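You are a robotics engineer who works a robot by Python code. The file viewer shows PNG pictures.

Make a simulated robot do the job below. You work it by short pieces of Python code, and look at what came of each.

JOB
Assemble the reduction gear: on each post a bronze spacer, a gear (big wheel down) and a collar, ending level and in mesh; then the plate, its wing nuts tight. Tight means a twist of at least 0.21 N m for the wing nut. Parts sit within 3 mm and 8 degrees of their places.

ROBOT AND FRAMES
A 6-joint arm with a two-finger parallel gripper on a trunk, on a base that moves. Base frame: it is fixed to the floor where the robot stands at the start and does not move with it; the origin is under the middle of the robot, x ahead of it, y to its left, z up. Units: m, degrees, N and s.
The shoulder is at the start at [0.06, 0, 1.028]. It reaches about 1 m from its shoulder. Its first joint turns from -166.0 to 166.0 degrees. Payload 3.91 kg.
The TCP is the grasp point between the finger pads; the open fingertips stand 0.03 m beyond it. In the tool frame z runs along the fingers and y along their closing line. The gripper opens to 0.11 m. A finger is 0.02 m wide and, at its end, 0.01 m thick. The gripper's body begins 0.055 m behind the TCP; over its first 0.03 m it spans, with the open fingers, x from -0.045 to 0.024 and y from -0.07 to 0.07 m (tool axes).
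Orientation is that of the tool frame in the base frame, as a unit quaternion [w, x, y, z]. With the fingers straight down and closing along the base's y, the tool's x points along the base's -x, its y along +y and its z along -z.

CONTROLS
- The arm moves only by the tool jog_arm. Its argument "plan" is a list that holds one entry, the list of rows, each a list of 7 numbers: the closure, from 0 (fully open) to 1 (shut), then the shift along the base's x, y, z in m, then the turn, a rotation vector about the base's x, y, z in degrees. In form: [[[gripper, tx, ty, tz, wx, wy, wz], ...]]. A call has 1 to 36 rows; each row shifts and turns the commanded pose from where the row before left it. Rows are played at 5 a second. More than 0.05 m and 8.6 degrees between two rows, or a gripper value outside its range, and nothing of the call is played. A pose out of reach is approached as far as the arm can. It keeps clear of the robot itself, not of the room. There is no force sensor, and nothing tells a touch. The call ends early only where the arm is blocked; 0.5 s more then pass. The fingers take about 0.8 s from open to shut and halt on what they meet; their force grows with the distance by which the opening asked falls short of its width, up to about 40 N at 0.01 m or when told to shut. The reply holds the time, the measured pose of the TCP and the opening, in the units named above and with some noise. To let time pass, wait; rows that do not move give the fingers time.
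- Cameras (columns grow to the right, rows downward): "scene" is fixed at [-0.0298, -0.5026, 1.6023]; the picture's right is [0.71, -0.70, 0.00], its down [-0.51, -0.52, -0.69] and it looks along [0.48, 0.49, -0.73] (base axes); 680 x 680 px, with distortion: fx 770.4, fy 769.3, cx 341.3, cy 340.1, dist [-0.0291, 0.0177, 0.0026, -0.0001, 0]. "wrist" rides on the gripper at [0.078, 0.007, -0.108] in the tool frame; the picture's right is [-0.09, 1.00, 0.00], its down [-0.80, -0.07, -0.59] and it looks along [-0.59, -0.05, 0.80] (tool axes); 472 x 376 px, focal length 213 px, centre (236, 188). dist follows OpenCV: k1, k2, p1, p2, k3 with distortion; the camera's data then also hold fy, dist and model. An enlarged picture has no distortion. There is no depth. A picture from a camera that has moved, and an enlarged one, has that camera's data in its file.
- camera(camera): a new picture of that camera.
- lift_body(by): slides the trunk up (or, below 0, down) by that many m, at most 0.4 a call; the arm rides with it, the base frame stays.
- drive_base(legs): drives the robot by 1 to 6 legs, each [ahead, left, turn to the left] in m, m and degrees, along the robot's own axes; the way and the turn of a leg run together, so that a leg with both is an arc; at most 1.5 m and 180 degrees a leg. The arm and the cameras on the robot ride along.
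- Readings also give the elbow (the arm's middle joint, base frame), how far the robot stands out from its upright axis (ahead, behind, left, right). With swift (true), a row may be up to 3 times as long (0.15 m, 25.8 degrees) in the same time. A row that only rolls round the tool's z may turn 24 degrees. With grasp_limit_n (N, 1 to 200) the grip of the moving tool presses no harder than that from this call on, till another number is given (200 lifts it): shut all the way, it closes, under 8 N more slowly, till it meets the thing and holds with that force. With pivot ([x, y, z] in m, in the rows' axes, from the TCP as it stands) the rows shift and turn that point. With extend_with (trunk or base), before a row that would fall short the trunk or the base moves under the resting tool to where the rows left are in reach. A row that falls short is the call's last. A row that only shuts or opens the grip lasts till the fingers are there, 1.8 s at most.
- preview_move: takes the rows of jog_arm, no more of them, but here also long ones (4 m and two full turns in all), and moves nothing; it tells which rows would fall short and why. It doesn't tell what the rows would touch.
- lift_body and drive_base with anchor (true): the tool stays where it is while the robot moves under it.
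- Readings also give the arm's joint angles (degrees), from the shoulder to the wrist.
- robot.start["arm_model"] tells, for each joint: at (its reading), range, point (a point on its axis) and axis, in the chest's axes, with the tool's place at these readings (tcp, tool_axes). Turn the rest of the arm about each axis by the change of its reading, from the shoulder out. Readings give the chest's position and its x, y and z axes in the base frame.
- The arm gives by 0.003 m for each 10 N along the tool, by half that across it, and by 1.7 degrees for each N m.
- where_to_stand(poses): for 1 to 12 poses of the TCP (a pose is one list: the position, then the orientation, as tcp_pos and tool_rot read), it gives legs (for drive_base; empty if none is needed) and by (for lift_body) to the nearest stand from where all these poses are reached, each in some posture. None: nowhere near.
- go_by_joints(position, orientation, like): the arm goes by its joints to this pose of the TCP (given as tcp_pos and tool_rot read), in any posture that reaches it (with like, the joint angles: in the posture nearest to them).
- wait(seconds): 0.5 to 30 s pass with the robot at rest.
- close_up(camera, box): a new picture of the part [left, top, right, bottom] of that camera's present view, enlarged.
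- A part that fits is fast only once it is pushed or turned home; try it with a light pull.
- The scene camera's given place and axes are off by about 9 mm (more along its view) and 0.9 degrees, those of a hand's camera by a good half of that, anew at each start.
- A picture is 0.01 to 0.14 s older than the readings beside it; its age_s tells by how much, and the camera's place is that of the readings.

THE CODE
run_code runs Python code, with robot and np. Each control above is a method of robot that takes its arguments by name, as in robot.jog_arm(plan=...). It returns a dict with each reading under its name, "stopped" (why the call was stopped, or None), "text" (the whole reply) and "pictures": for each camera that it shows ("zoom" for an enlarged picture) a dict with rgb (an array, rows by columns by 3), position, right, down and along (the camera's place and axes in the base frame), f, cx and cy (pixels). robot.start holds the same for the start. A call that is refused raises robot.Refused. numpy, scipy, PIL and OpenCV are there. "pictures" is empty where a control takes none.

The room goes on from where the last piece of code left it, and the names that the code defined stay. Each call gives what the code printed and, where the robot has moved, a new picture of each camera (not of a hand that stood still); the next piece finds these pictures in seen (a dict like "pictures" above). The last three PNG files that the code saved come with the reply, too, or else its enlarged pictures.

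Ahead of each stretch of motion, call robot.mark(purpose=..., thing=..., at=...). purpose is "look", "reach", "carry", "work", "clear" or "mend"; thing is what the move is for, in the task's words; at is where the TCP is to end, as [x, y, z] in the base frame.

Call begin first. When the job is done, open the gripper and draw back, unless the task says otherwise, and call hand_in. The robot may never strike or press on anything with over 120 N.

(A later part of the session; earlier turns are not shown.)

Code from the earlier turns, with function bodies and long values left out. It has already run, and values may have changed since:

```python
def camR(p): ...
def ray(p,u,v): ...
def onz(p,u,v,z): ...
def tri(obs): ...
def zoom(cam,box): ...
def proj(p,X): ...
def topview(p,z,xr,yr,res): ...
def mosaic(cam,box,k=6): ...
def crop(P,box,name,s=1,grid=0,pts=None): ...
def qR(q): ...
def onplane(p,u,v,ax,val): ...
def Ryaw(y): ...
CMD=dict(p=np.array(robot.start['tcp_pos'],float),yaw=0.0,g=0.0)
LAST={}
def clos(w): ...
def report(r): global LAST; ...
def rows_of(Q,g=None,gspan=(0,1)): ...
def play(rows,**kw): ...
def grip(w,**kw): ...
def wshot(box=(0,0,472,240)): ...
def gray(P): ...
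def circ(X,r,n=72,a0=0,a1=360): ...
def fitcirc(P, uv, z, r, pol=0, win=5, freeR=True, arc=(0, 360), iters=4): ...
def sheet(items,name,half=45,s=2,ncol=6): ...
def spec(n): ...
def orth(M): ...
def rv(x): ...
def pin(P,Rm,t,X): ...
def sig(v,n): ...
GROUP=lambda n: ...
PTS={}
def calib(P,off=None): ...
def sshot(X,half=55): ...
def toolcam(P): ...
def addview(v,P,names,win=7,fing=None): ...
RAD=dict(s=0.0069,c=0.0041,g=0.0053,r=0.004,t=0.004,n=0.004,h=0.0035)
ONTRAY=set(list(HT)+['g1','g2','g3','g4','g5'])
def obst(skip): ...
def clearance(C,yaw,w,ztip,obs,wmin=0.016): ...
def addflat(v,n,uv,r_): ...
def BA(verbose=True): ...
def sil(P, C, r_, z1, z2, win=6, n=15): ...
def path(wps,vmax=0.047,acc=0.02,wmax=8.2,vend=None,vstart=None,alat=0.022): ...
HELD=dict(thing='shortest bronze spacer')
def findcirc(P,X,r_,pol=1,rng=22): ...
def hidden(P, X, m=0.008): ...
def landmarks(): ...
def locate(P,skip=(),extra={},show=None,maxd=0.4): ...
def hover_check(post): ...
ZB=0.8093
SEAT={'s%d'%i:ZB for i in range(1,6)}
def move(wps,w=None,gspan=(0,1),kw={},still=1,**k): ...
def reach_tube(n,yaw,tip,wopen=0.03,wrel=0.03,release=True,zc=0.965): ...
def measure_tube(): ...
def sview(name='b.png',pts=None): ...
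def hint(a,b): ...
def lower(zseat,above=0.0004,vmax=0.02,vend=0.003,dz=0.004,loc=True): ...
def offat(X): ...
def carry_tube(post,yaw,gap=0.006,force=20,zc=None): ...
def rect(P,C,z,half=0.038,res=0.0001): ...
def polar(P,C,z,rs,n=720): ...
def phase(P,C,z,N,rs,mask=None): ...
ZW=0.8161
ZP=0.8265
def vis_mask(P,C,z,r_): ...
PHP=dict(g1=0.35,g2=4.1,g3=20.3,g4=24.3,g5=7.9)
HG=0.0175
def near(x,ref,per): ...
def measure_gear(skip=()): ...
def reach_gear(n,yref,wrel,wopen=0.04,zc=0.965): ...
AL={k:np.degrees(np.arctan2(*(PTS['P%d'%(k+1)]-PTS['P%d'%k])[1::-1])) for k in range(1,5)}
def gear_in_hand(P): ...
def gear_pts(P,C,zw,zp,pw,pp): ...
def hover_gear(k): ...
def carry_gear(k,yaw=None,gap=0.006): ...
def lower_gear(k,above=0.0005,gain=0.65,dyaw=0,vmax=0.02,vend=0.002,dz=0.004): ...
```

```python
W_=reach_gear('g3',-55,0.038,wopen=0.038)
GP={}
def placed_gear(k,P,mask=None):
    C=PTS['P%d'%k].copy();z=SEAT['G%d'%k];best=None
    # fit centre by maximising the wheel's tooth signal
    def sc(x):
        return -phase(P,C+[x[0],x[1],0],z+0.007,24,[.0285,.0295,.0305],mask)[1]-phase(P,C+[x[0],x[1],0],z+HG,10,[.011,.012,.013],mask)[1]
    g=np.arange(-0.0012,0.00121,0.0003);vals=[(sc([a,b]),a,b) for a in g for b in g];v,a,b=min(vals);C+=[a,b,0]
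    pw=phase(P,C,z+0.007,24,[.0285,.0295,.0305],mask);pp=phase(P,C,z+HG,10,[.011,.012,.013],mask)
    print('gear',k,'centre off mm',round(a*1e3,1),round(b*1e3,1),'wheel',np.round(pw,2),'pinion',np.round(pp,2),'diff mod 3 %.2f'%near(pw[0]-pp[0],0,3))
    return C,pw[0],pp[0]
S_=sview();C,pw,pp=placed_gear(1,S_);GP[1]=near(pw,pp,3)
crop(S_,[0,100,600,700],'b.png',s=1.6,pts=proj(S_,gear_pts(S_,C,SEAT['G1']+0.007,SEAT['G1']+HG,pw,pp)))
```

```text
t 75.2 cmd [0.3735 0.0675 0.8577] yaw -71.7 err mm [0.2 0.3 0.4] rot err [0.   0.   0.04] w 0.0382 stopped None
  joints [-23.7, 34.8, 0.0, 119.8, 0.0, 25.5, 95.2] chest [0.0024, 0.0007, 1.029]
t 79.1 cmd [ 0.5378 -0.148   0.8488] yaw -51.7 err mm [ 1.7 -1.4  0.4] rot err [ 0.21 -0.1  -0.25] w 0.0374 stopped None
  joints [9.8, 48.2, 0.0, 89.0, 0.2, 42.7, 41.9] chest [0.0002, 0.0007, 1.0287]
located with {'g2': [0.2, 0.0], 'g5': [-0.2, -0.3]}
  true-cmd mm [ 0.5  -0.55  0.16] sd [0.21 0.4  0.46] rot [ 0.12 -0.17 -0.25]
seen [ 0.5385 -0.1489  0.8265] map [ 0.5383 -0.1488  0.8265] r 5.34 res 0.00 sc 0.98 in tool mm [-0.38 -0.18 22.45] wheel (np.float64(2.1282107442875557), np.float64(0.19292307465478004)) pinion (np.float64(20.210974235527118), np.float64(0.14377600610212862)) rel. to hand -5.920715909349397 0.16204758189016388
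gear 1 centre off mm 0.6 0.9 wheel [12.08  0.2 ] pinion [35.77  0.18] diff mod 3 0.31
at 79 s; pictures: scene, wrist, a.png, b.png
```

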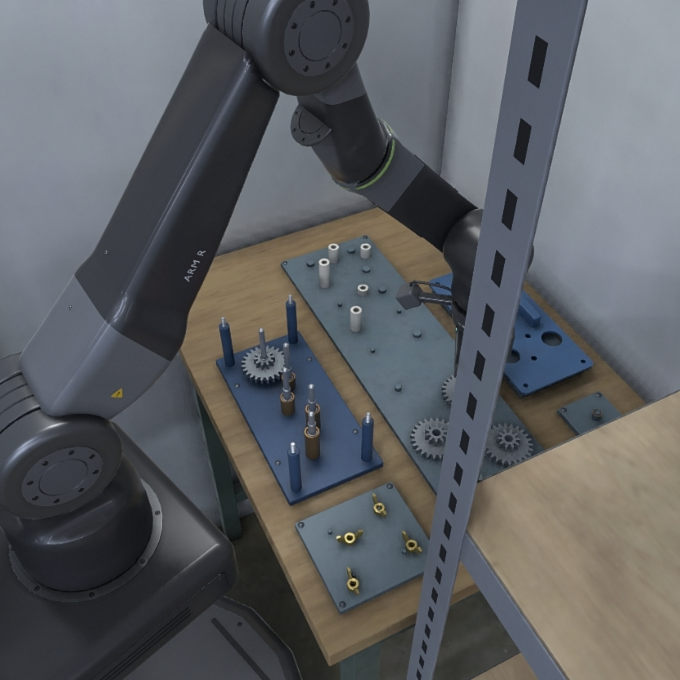

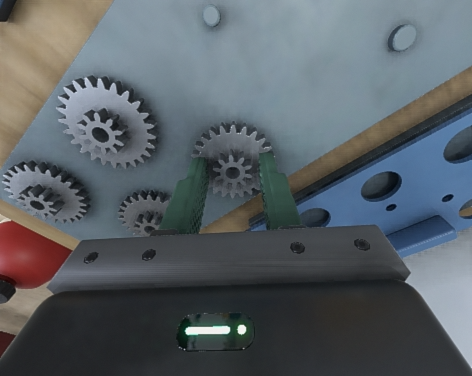

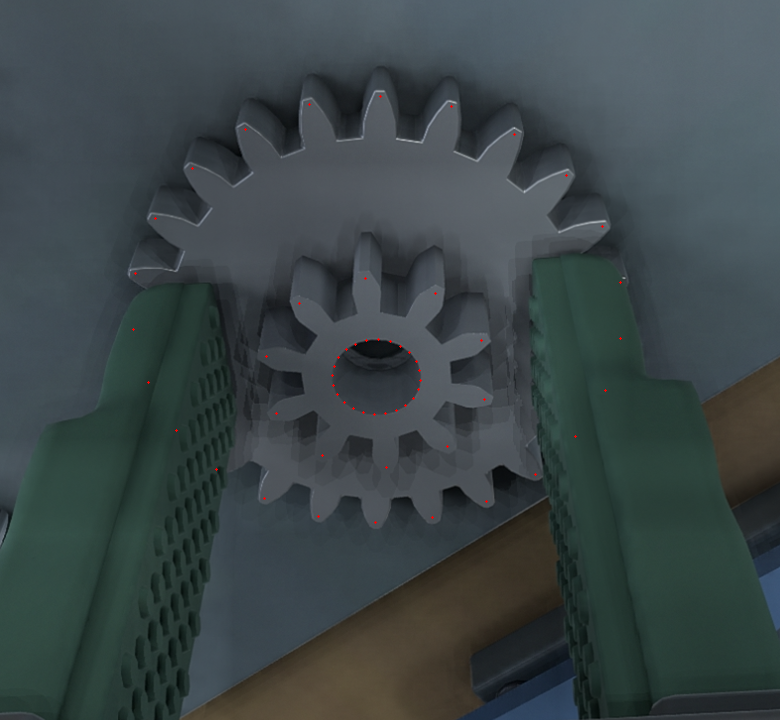

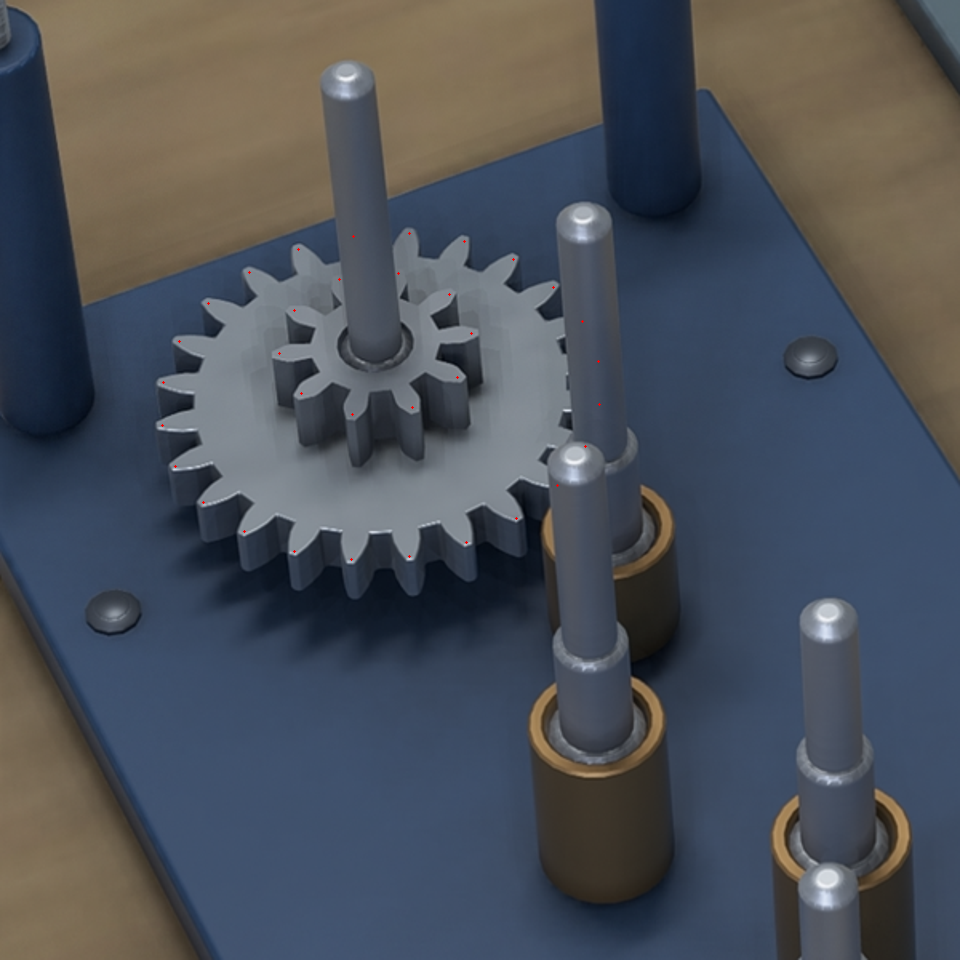

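```python
HG=0.018;HW=0.0076
for i in range(1,6): SEAT['G%d'%i]=0.8188+0.009*(i-1)
def placed_gear(k,P,mask=None):
    C=PTS['P%d'%k].copy();z=SEAT['G%d'%k]
    def sc(x): return -phase(P,C+[x[0],x[1],0],z+HW,24,[.0285,.0295,.0305],mask)[1]-phase(P,C+[x[0],x[1],0],z+HG,10,[.011,.012,.013],mask)[1]
    g=np.arange(-0.0012,0.00121,0.0003);v,a,b=min([(sc([a,b]),a,b) for a in g for b in g]);C+=[a,b,0]
    pw=phase(P,C,z+HW,24,[.0285,.0295,.0305],mask);pp=phase(P,C,z+HG,10,[.011,.012,.013],mask)
    print('gear',k,'centre off mm',round(a*1e3,1),round(b*1e3,1),'wheel',np.round(pw,2),'pinion',np.round(pp,2),'diff mod 3 %.2f'%near(pw[0]-pp[0],0,3))
    return C,pw[0],pp[0]
C,pw,pp=placed_gear(1,S_);GP[1]=near(pw,pp,3)
def want_wheel(k):
    al=AL[k-1];a=near(GP[k-1]-al,0,36);return (al+180-a*10/24+7.5)%15
print(GP,want_wheel(2))
def hover_gear(k):
    post='P%d'%k;P=locate(calib(wshot((0,0,472,245))));Y,yw=gear_in_hand(P)
    B=P['p']+P['R']@HELD['bot'];d=PTS[post]-B;print('post - bottom mm',np.round(d*1e3,2),'over seat %.2f'%((B[2]-SEAT['G%d'%k])*1e3));HELD.update(d=d,B=B,yw=yw)
    pts=[gear_pts(P,B,B[2]+HW,B[2]+HG,yw+HELD['pw'],yw+HELD['pp']),[[*PTS[post][:2],z] for z in np.arange(0.81,0.892,0.003)]]
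    if k>1:
        HELD['dy']=near(want_wheel(k)-yw-HELD['pw'],0,15);print('yaw still to turn %.2f'%HELD['dy'])
        z=SEAT['G%d'%(k-1)];pts.append(gear_pts(P,PTS['P%d'%(k-1)],z+HW,z+HG,0,GP[k-1])[24:])
    crop(P,[1000,400,2000,1300],'a.png',s=1.1,pts=proj(P,np.concatenate(pts)));return P
WG3=W_
W_=carry_gear(2,-55)
```

```text
gear 1 centre off mm -0.0 -0.0 wheel [12.02  0.2 ] pinion [35.72  0.18] diff mod 3 0.30
{1: np.float64(36.02488359610771)} 10.33997663697771
t 80.0 cmd [ 0.5378 -0.148   0.8488] yaw -51.7 err mm [ 1.9 -1.7  0.8] rot err [ 0.26  0.   -0.25] w 0.0274 stopped None
  joints [9.9, 48.2, 0.0, 88.8, 0.4, 42.9, 41.7] chest [0.0002, 0.0007, 1.0287]
located with {'g2': [0.2, 0.0], 'g5': [-0.3, -0.3]}
  true-cmd mm [ 0.96 -0.73  0.5 ] sd [0.21 0.41 0.47] rot [ 0.33  0.07 -0.23]
seen [ 0.539  -0.1489  0.8265] map [ 0.5383 -0.1488  0.8265] r 5.33 res 0.02 sc 0.98 in tool mm [-0.42 -0.03 22.79] wheel (np.float64(2.226893226944398), np.float64(0.18971531415821513)) pinion (np.float64(20.151927381662315), np.float64(0.1388538974377983)) rel. to hand -5.845837843984185 0.07919631073373523
t 83.5 cmd [0.3786 0.0272 0.938 ] yaw -58.8 err mm [ 1.1 -0.6 -1.3] rot err [-0.24  0.27  0.25] w 0.0274 stopped None
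  joints [-16.6, 21.9, 0.0, 116.8, -0.2, 41.6, 75.3] chest [0.0006, 0.0002, 1.0287]
located with {'c2': [-0.1, -0.0], 'c5': [0.2, 0.0], 'r1': [1.0, 0.3], 'r2': [0.3, 0.3], 'r4': [-0.9, 0.9], 'n2': [-1.4, 1.0], 'A': [0.6, -0.3], 'B': [-0.5, -0.1], 'D': [0.1, -0.3]}
  true-cmd mm [ 1.18 -0.43 -0.65] sd [0.1  0.11 0.13] rot [-0.23  0.22  0.23]
in hand now [-0.46 -0.05 22.79] was [-0.42 -0.03 22.79] res 0.25 sc 0.92 wheel phase (np.float64(10.73218515365343), np.float64(0.18429688782528544)) rel -5.684199695498961 was -5.845837843984185
post - bottom mm [-0.52 -0.2  -5.05] over seat 68.74
yaw still to turn -0.23
at 83 s; pictures: scene, wrist, a.png
```

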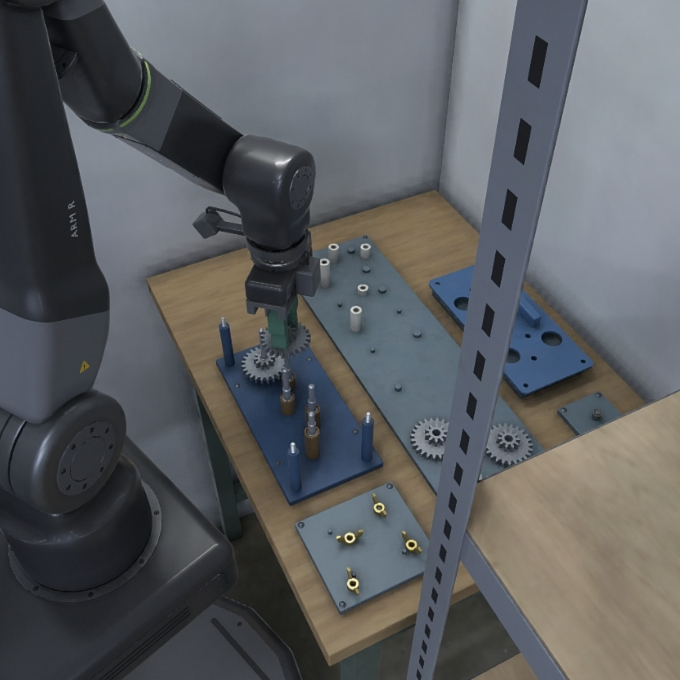

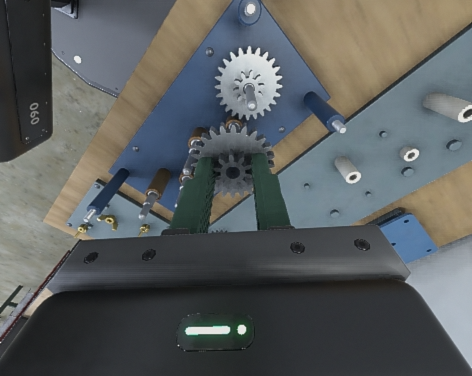

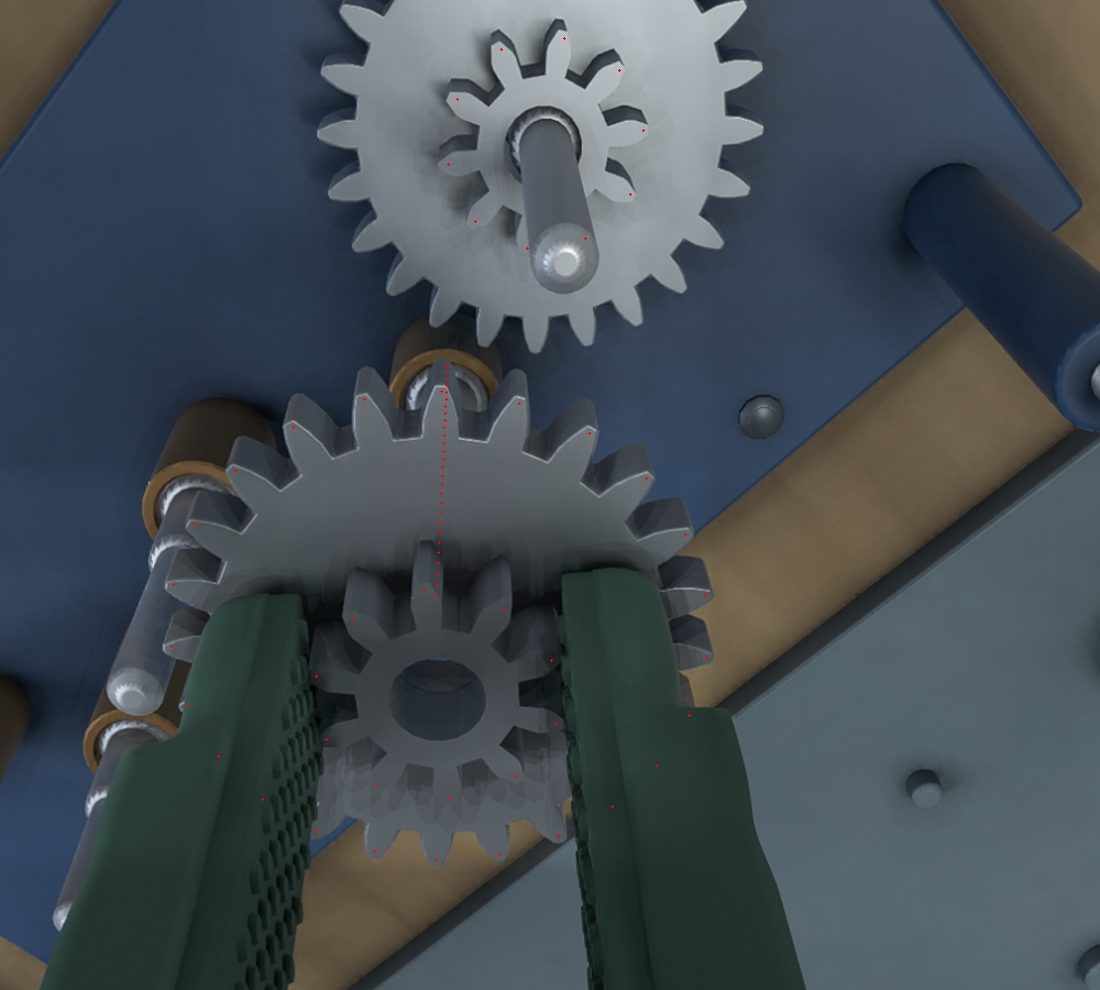

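```python
W_=lower_gear(2,above=0.0115,dyaw=-0.2,vend=0.004)
M=(PTS['P1']*0.706+PTS['P2']*0.294);M[2]=0.838
u,v=proj(W_,M)[0];crop(W_,[u-170,v-170,u+170,v+170],'b.png',s=3)
S_=sshot(M,40);crop(S_,[0,0,480,480],'c.png',s=2)
```

```text
t 85.3 cmd [0.3782 0.0271 0.8807] yaw -59.0 err mm [ 0.7 -0.4  0.1] rot err [ 0.1  -0.06  0.19] w 0.0274 stopped None
  joints [-16.5, 30.7, 0.0, 119.4, 0.1, 29.9, 75.3] chest [0.0008, 0.0003, 1.0287]
located with {'c5': [-0.4, 0.2], 'r2': [1.4, -0.7], 'n2': [-0.6, 0.8], 'B': [0.1, -0.1]}
  true-cmd mm [ 0.68 -0.74  0.33] sd [0.21 0.12 0.19] rot [-0.01  0.04  0.13]
in hand now [-0.39 -0.07 22.79] was [-0.42 -0.03 22.79] res 0.24 sc 0.61 wheel phase (np.float64(10.52406188542406), np.float64(0.20252452529914908)) rel -5.594668628809558 was -5.845837843984185
post - bottom mm [ 0.19  0.09 51.21] over seat 12.48
yaw still to turn 0.07
at 85 s; pictures: scene, wrist, a.png, b.png, c.png
```

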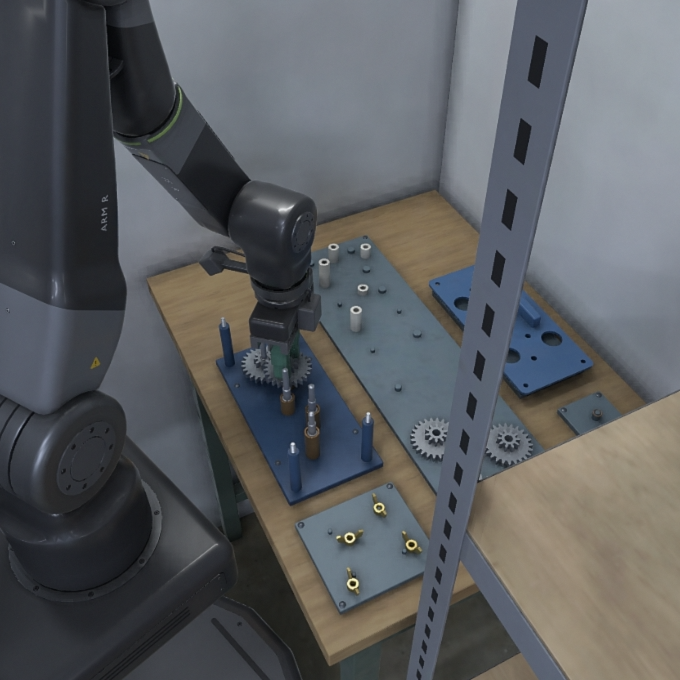

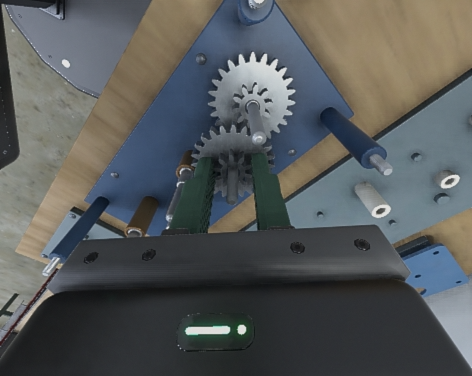

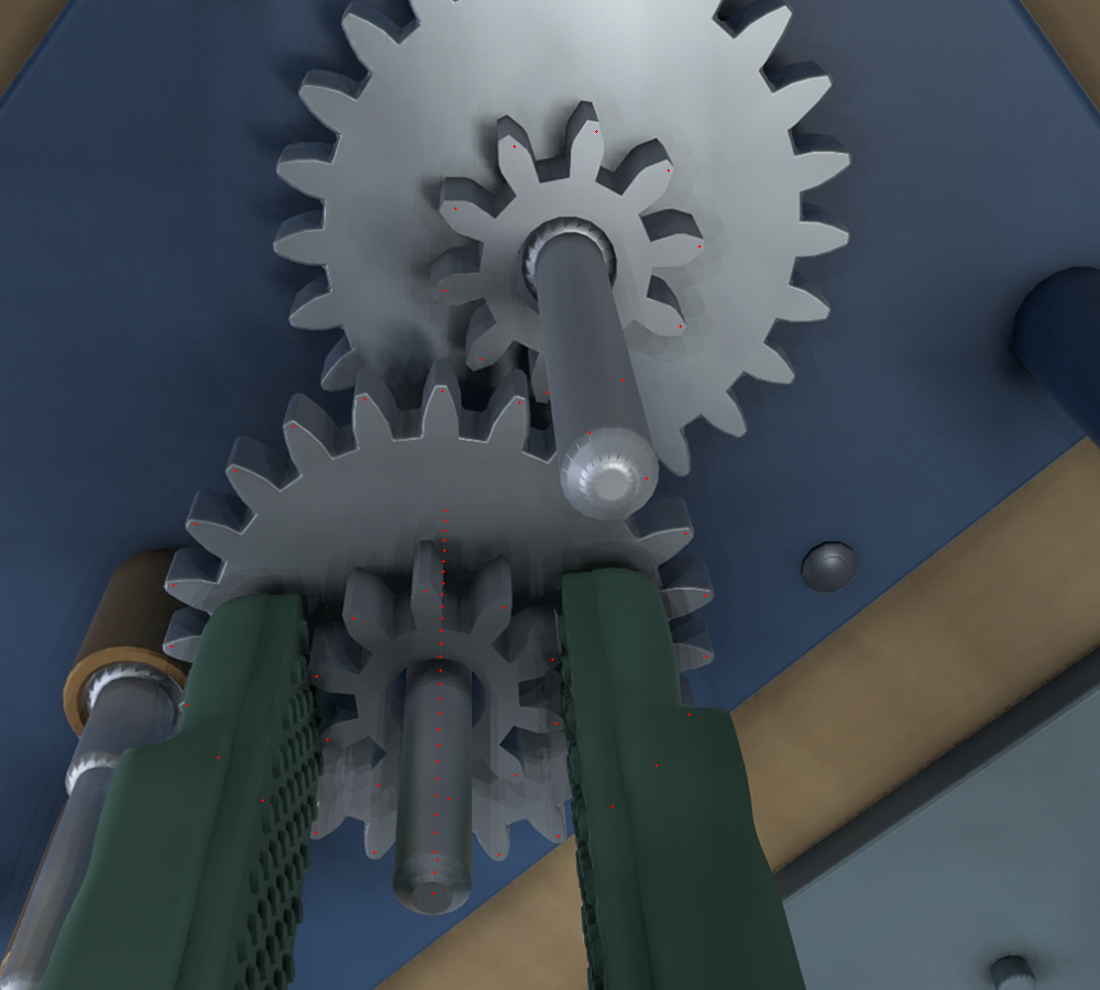

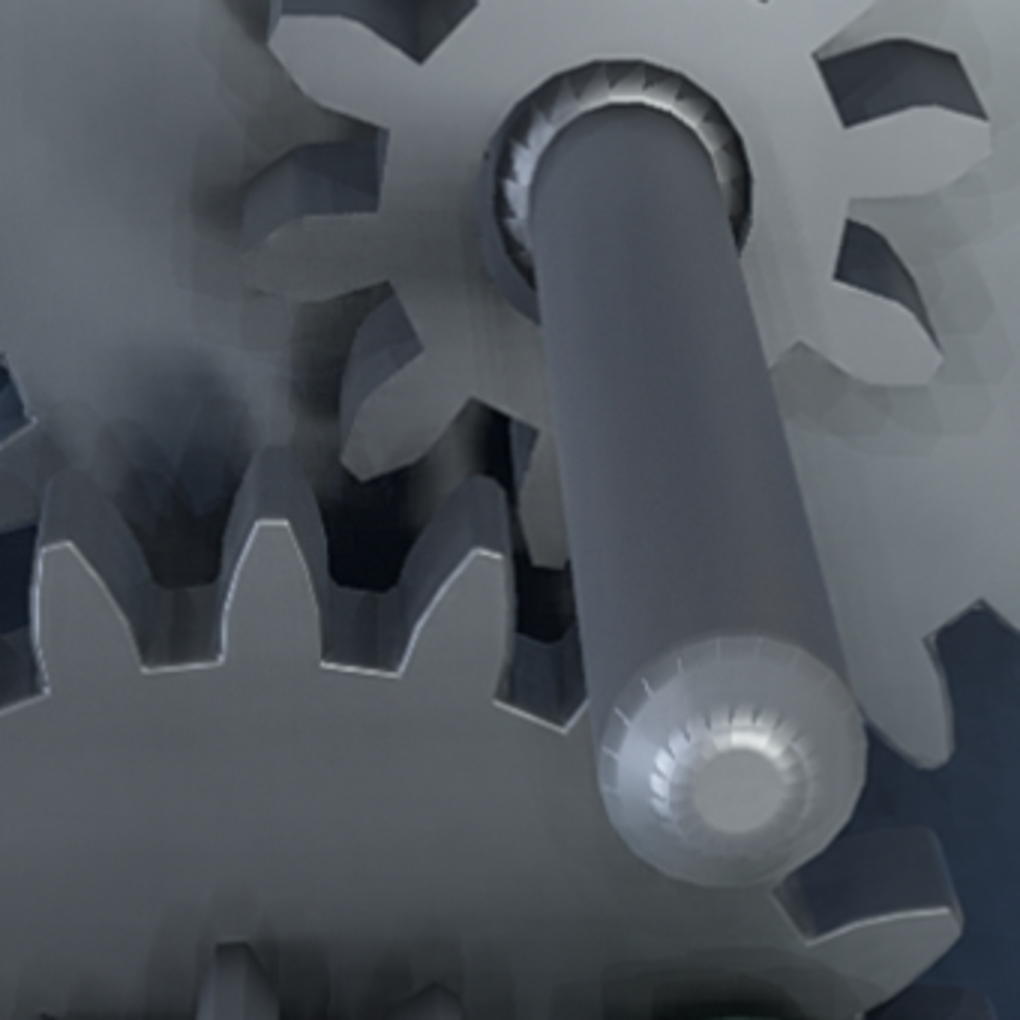

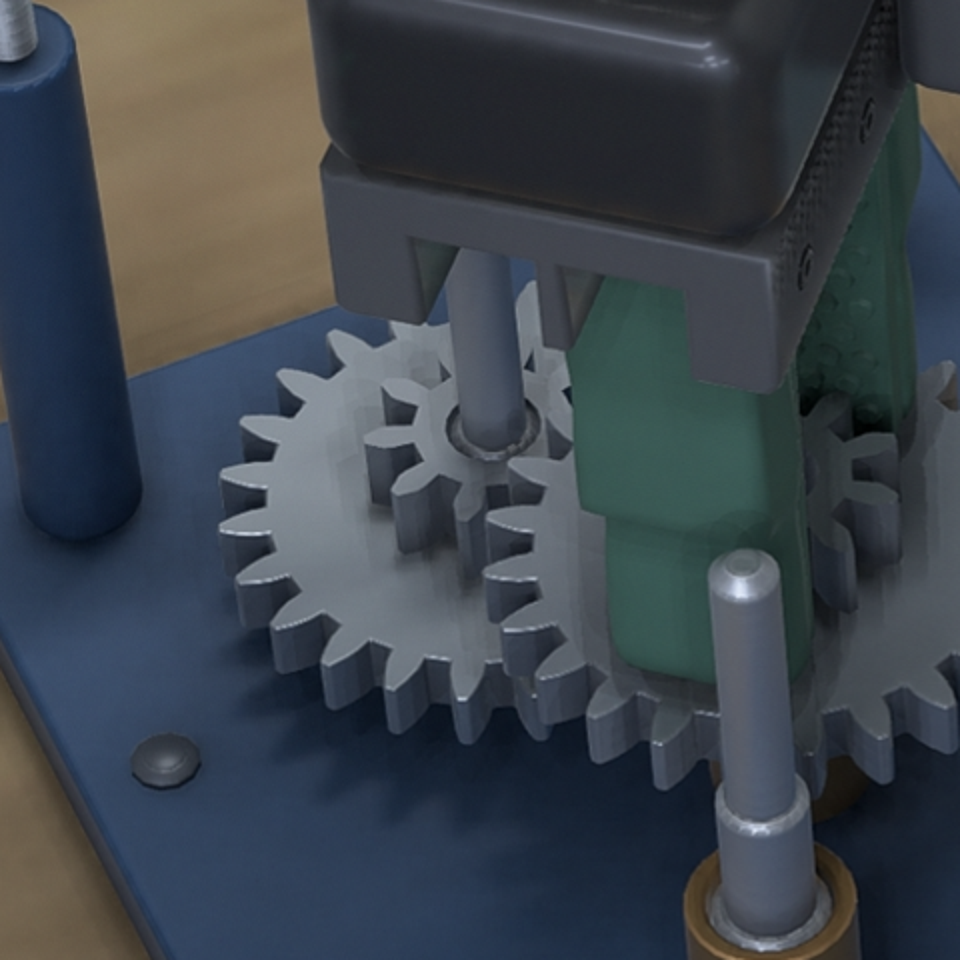

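```python
W_=lower_gear(2,above=0.0002,gain=0.5,vmax=0.005,vend=0.002,dz=0.001)
u,v=proj(W_,M)[0];crop(W_,[u-170,v-170,u+170,v+170],'b.png',s=3)
```

```text
t 86.6 cmd [0.3783 0.0271 0.8685] yaw -59.0 err mm [ 1.2 -0.6  1.3] rot err [0.16 0.04 0.19] w 0.0274 stopped None
  joints [-16.3, 32.8, 0.0, 119.7, 0.2, 27.5, 75.0] chest [0.0008, 0.0005, 1.0287]
located with {'c5': [-0.0, 0.3], 'r2': [1.1, -0.6], 'r4': [1.3, -0.8], 'n2': [-1.4, 1.8], 'B': [-0.8, -0.3]}
  true-cmd mm [ 0.78 -1.24  0.62] sd [0.19 0.12 0.17] rot [0.09 0.02 0.1 ]
in hand now [-0.44 -0.06 22.79] was [-0.42 -0.03 22.79] res 0.22 sc 0.72 wheel phase (np.float64(10.046970512926388), np.float64(0.17066371731737623)) rel -6.043292278099955 was -5.845837843984185
post - bottom mm [-0.02  0.46 63.2 ] over seat 0.49
yaw still to turn 0.10
at 87 s; pictures: scene, wrist, a.png, b.png
```

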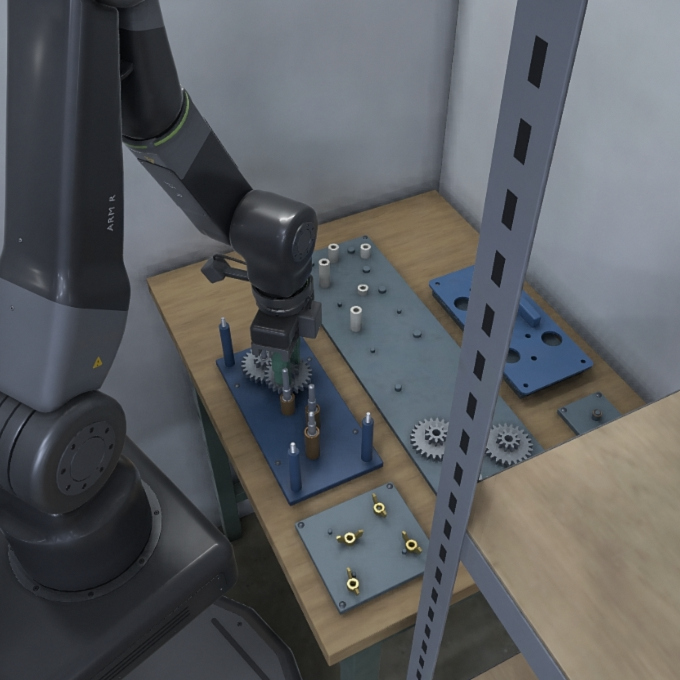

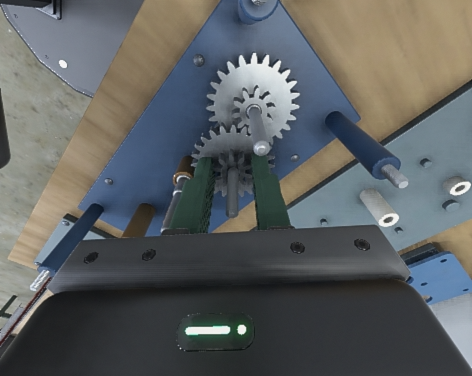

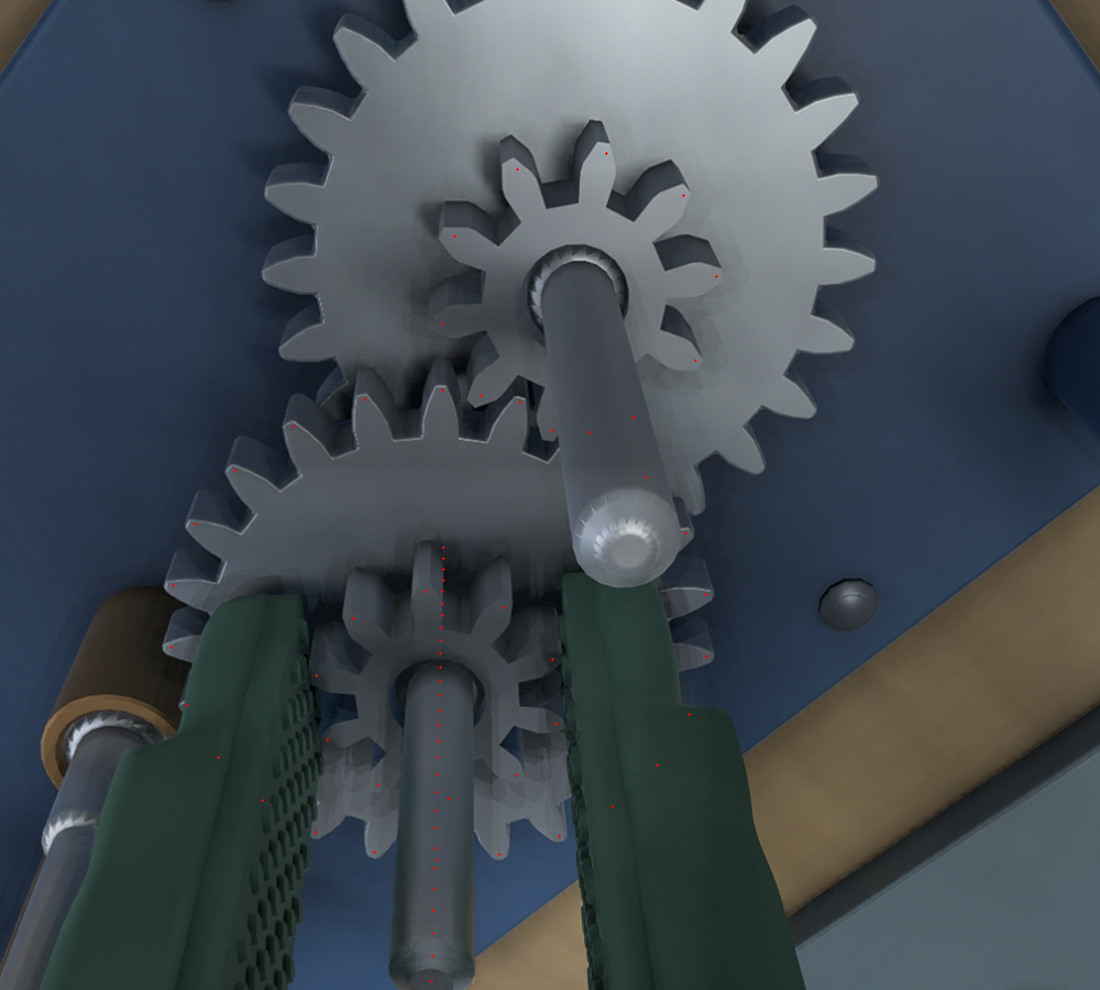

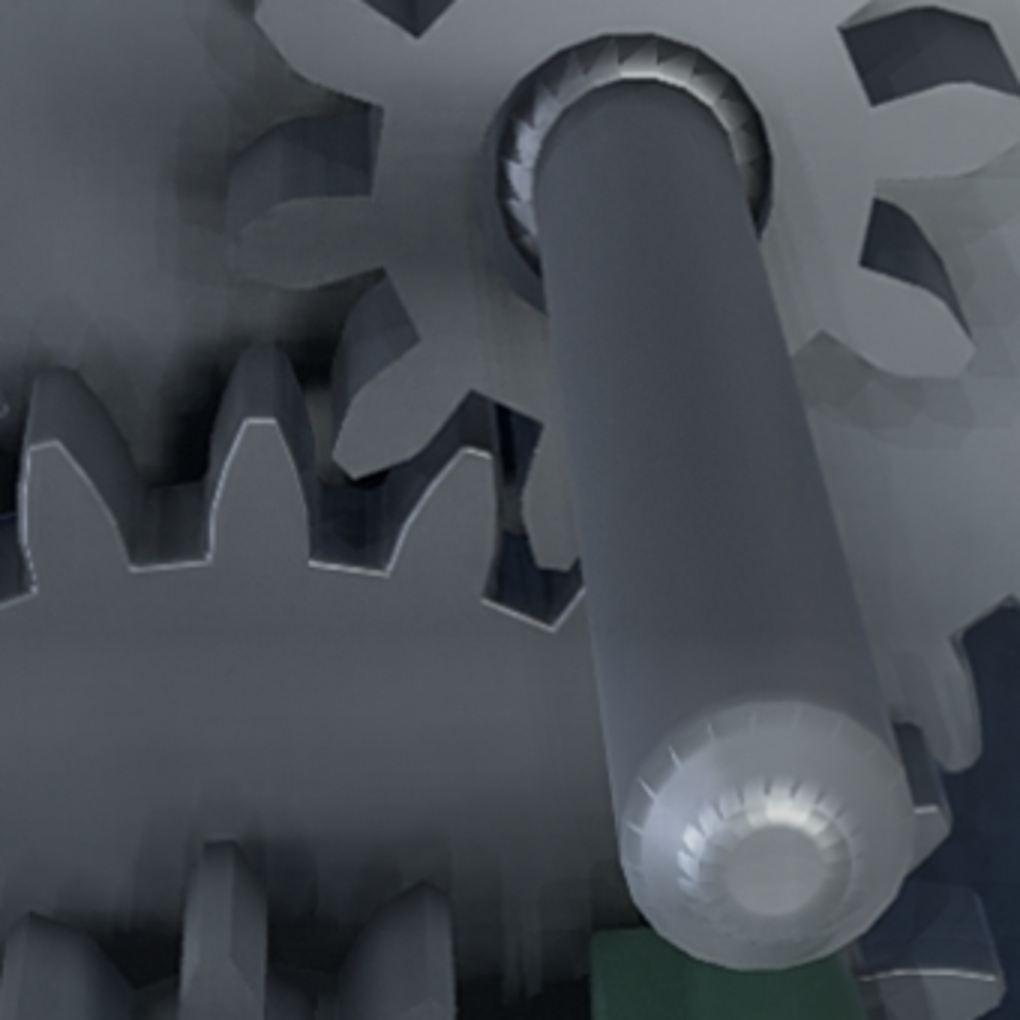

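```python
W_=reach_gear('g2',-95,0.038,wopen=0.038)
S_=sview();C,pw,pp=placed_gear(2,S_);GP[2]=near(pw,pp,3);GC={2:C}
crop(S_,[0,150,650,800],'b.png',s=1.5,pts=proj(S_,gear_pts(S_,C,SEAT['G2']+HW,SEAT['G2']+HG,pw,pp)))
print(GP,want_wheel(3))
```

```text
t 87.5 cmd [0.3783 0.0271 0.8685] yaw -59.0 err mm [ 0.8 -1.  -1.1] rot err [0.16 0.04 0.19] w 0.0374 stopped None
  joints [-16.4, 32.9, 0.0, 119.7, 0.2, 27.4, 75.2] chest [0.0007, 0.0003, 1.0287]
t 91.4 cmd [ 0.451  -0.1705  0.8488] yaw -103.9 err mm [ 0.7 -1.  -0.7] rot err [-0.25 -0.05  0.09] w 0.0374 stopped None
  joints [14.7, 42.8, 0.0, 102.1, -0.5, 35.0, 89.5] chest [0.0009, -0.0009, 1.0276]
located with {'C': [-0.0, 0.2]}
  true-cmd mm [ 0.53 -1.27 -0.16] sd [0.65 0.27 0.38] rot [-0.34  0.15  0.12]
seen [ 0.4511 -0.1711  0.8265] map [ 0.4515 -0.1713  0.8265] r 5.31 res 0.03 sc 1.00 in tool mm [ 0.62 -0.55 22.14] wheel (np.float64(7.52480509797016), np.float64(0.18906552832538973)) pinion (np.float64(4.231667470311355), np.float64(0.09811447580152632)) rel. to hand 6.300003342694666 0.006865715035857534
gear 2 centre off mm -0.0 -0.0 wheel [10.33  0.24] pinion [13.6   0.16] diff mod 3 -0.27
{1: np.float64(36.02488359610771), 2: np.float64(13.331212927194823)} 9.064695962540362
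at 91 s; pictures: scene, wrist, a.png, b.png
```

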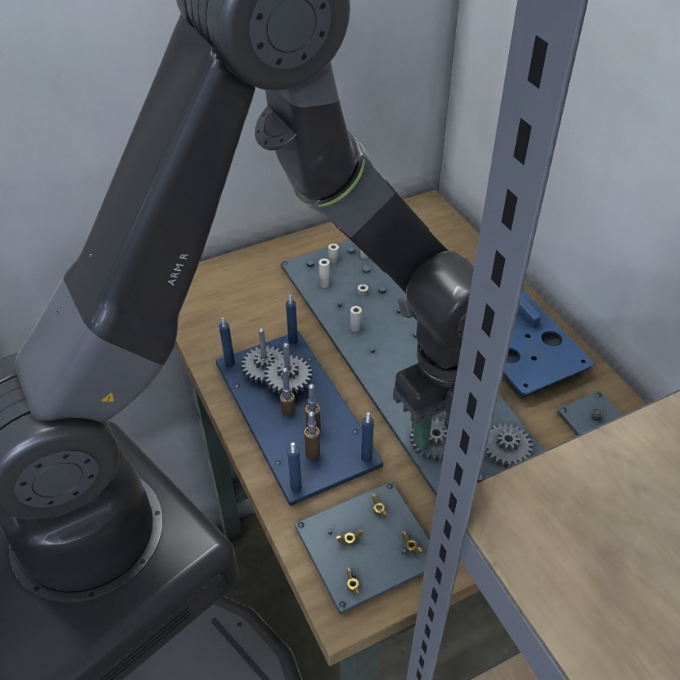

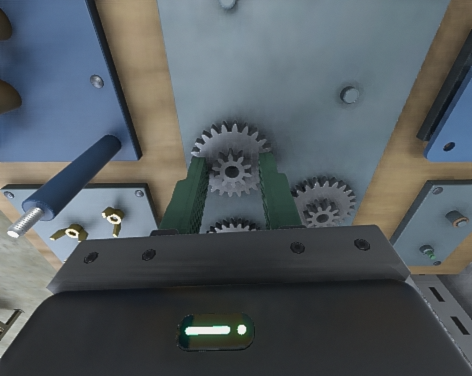

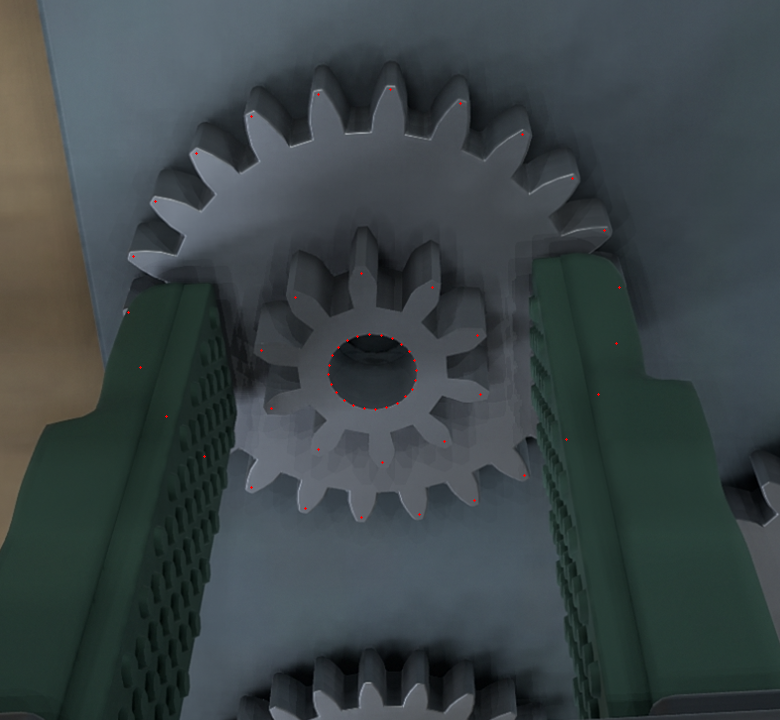

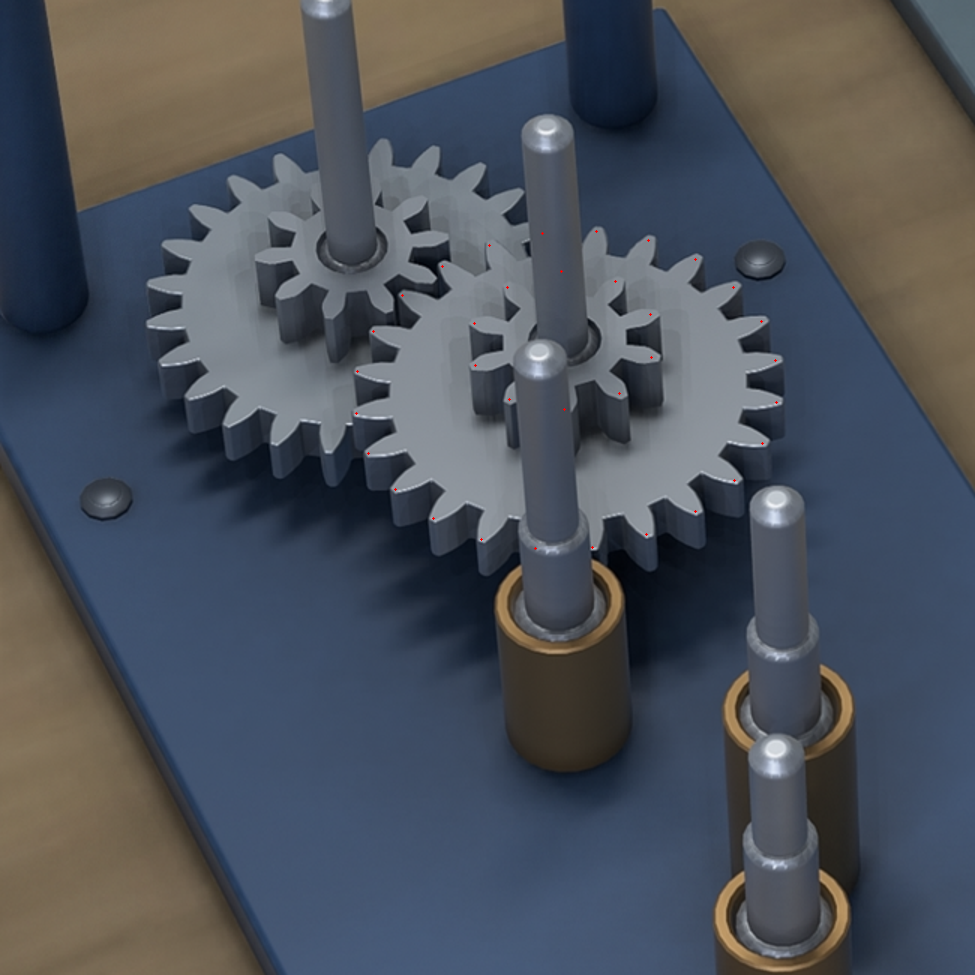

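```python
WG2=W_
W_=carry_gear(3,-100)
```

```text
t 92.4 cmd [ 0.451  -0.1705  0.8488] yaw -103.9 err mm [ 1.5 -0.7  0.6] rot err [0.09 0.07 0.09] w 0.0276 stopped None
  joints [14.9, 42.7, 0.0, 102.0, 0.1, 35.3, 88.9] chest [0.001, -0.001, 1.0275]
located with {'n1': [-0.4, 0.3], 'n2': [1.3, -0.1], 'C': [-0.5, 0.0]}
  true-cmd mm [ 1.17 -0.94  0.78] sd [0.43 0.23 0.27] rot [0.08 0.01 0.17]
seen [ 0.4523 -0.1707  0.8265] map [ 0.4515 -0.1713  0.8265] r 5.32 res 0.02 sc 1.00 in tool mm [ 0.63 -0.03 23.08] wheel (np.float64(7.562371264625242), np.float64(0.20278896118688525)) pinion (np.float64(4.000098626554719), np.float64(0.07773880976132504)) rel. to hand 6.296279646960826 -0.2659929911096981
t 95.5 cmd [ 0.3499 -0.0051  0.9383] yaw -102.2 err mm [-0.4  0.5  0.1] rot err [ 0.09  0.07 -0.27] w 0.0276 stopped None
  joints [-11.9, 18.6, 0.0, 121.5, 0.0, 39.9, 114.3] chest [0.0011, 0.0006, 1.0292]
located with {'c2': [0.1, 0.2], 'r2': [0.4, -0.2]}
  true-cmd mm [ 0.6  -0.82  0.35] sd [0.42 0.36 0.5 ] rot [ 0.08 -0.08 -0.2 ]
in hand now [ 0.65 -0.05 23.08] was [ 0.63 -0.03 23.08] res 0.24 sc 0.96 wheel phase (np.float64(8.670172868153937), np.float64(0.16611202354030846)) rel 6.097561855497943 was 6.296279646960826
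post - bottom mm [-0.15 -0.03 -6.05] over seat 60.78
yaw still to turn 0.20
at 96 s; pictures: scene, wrist, a.png
```

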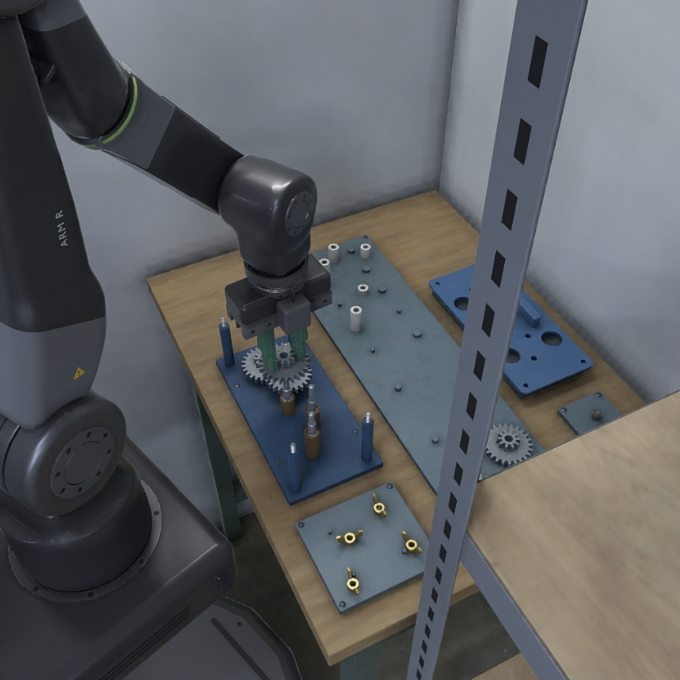

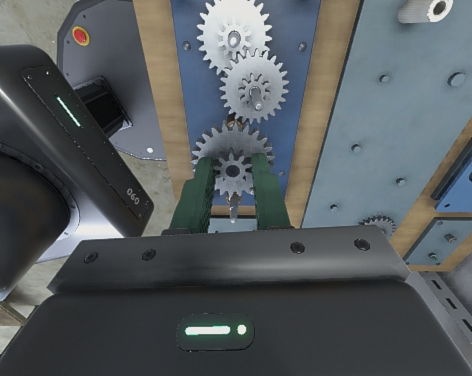

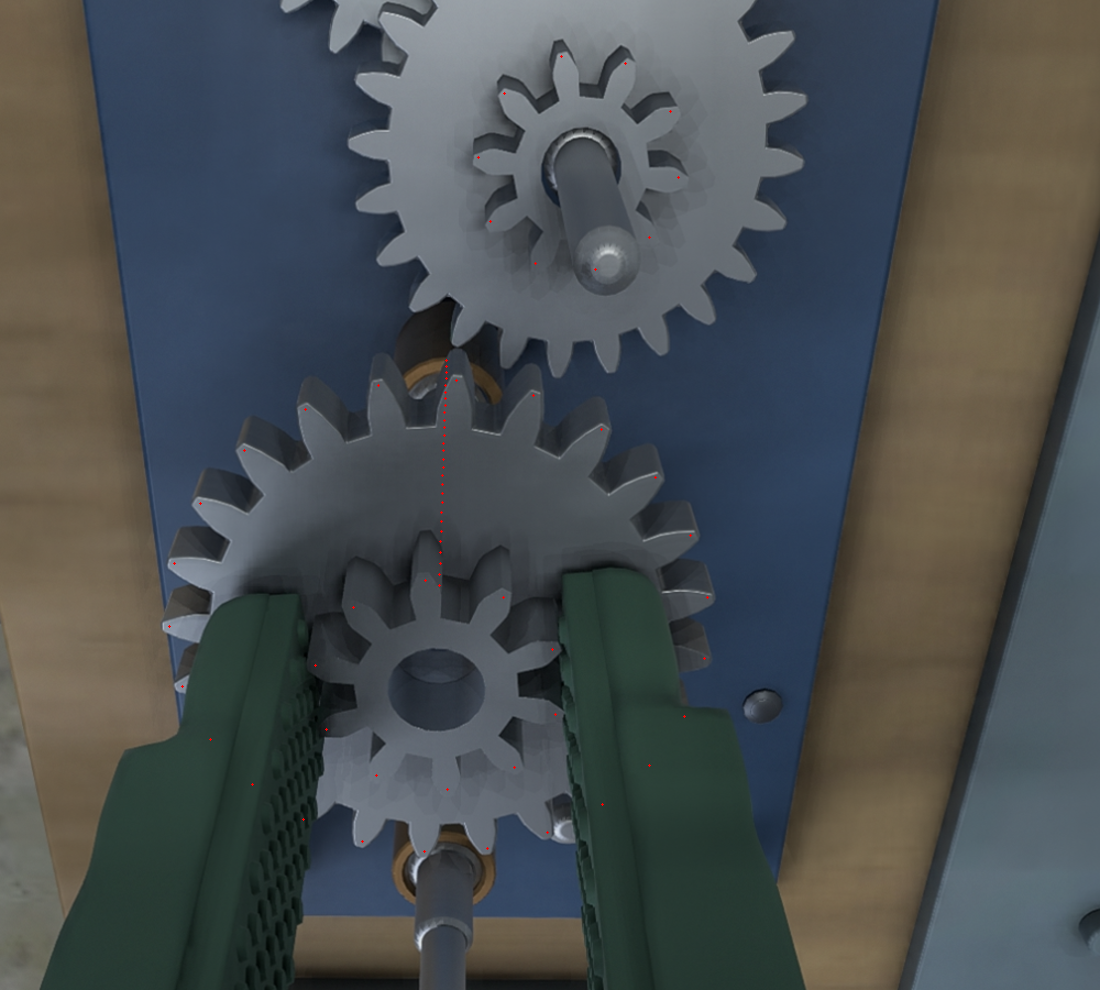

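```python
def meshview(k,P,name='b.png'):
    M=(PTS['P%d'%(k-1)]*0.706+PTS['P%d'%k]*0.294);M[2]=SEAT['G%d'%k]+0.008
    u,v=proj(P,M)[0];crop(P,[u-170,v-170,u+170,v+170],name,s=2.5)
W_=lower_gear(3,above=0.0002,dyaw=0.2,vend=0.0013);meshview(3,W_)
```

```text
t 98.6 cmd [ 0.3498 -0.0051  0.8777] yaw -102.0 err mm [0.9 0.1 0.6] rot err [ 0.07 -0.09  0.1 ] w 0.0276 stopped None
  joints [-11.7, 29.1, 0.0, 124.3, 0.2, 26.5, 113.6] chest [0.0012, 0.0008, 1.0292]
located with {'r2': [0.0, 0.4]}
  true-cmd mm [ 0.75 -0.95  0.61] sd [0.32 0.29 0.68] rot [ 0.06 -0.02  0.11]
in hand now [ 0.62 -0.08 23.08] was [ 0.63 -0.03 23.08] res 0.29 sc 0.62 wheel phase (np.float64(9.231267066653238), np.float64(0.1805018286025106)) rel 6.15778887150492 was 6.296279646960826
post - bottom mm [-0.16  0.13 54.27] over seat 0.46
yaw still to turn -0.31
at 99 s; pictures: scene, wrist, a.png, b.png
```

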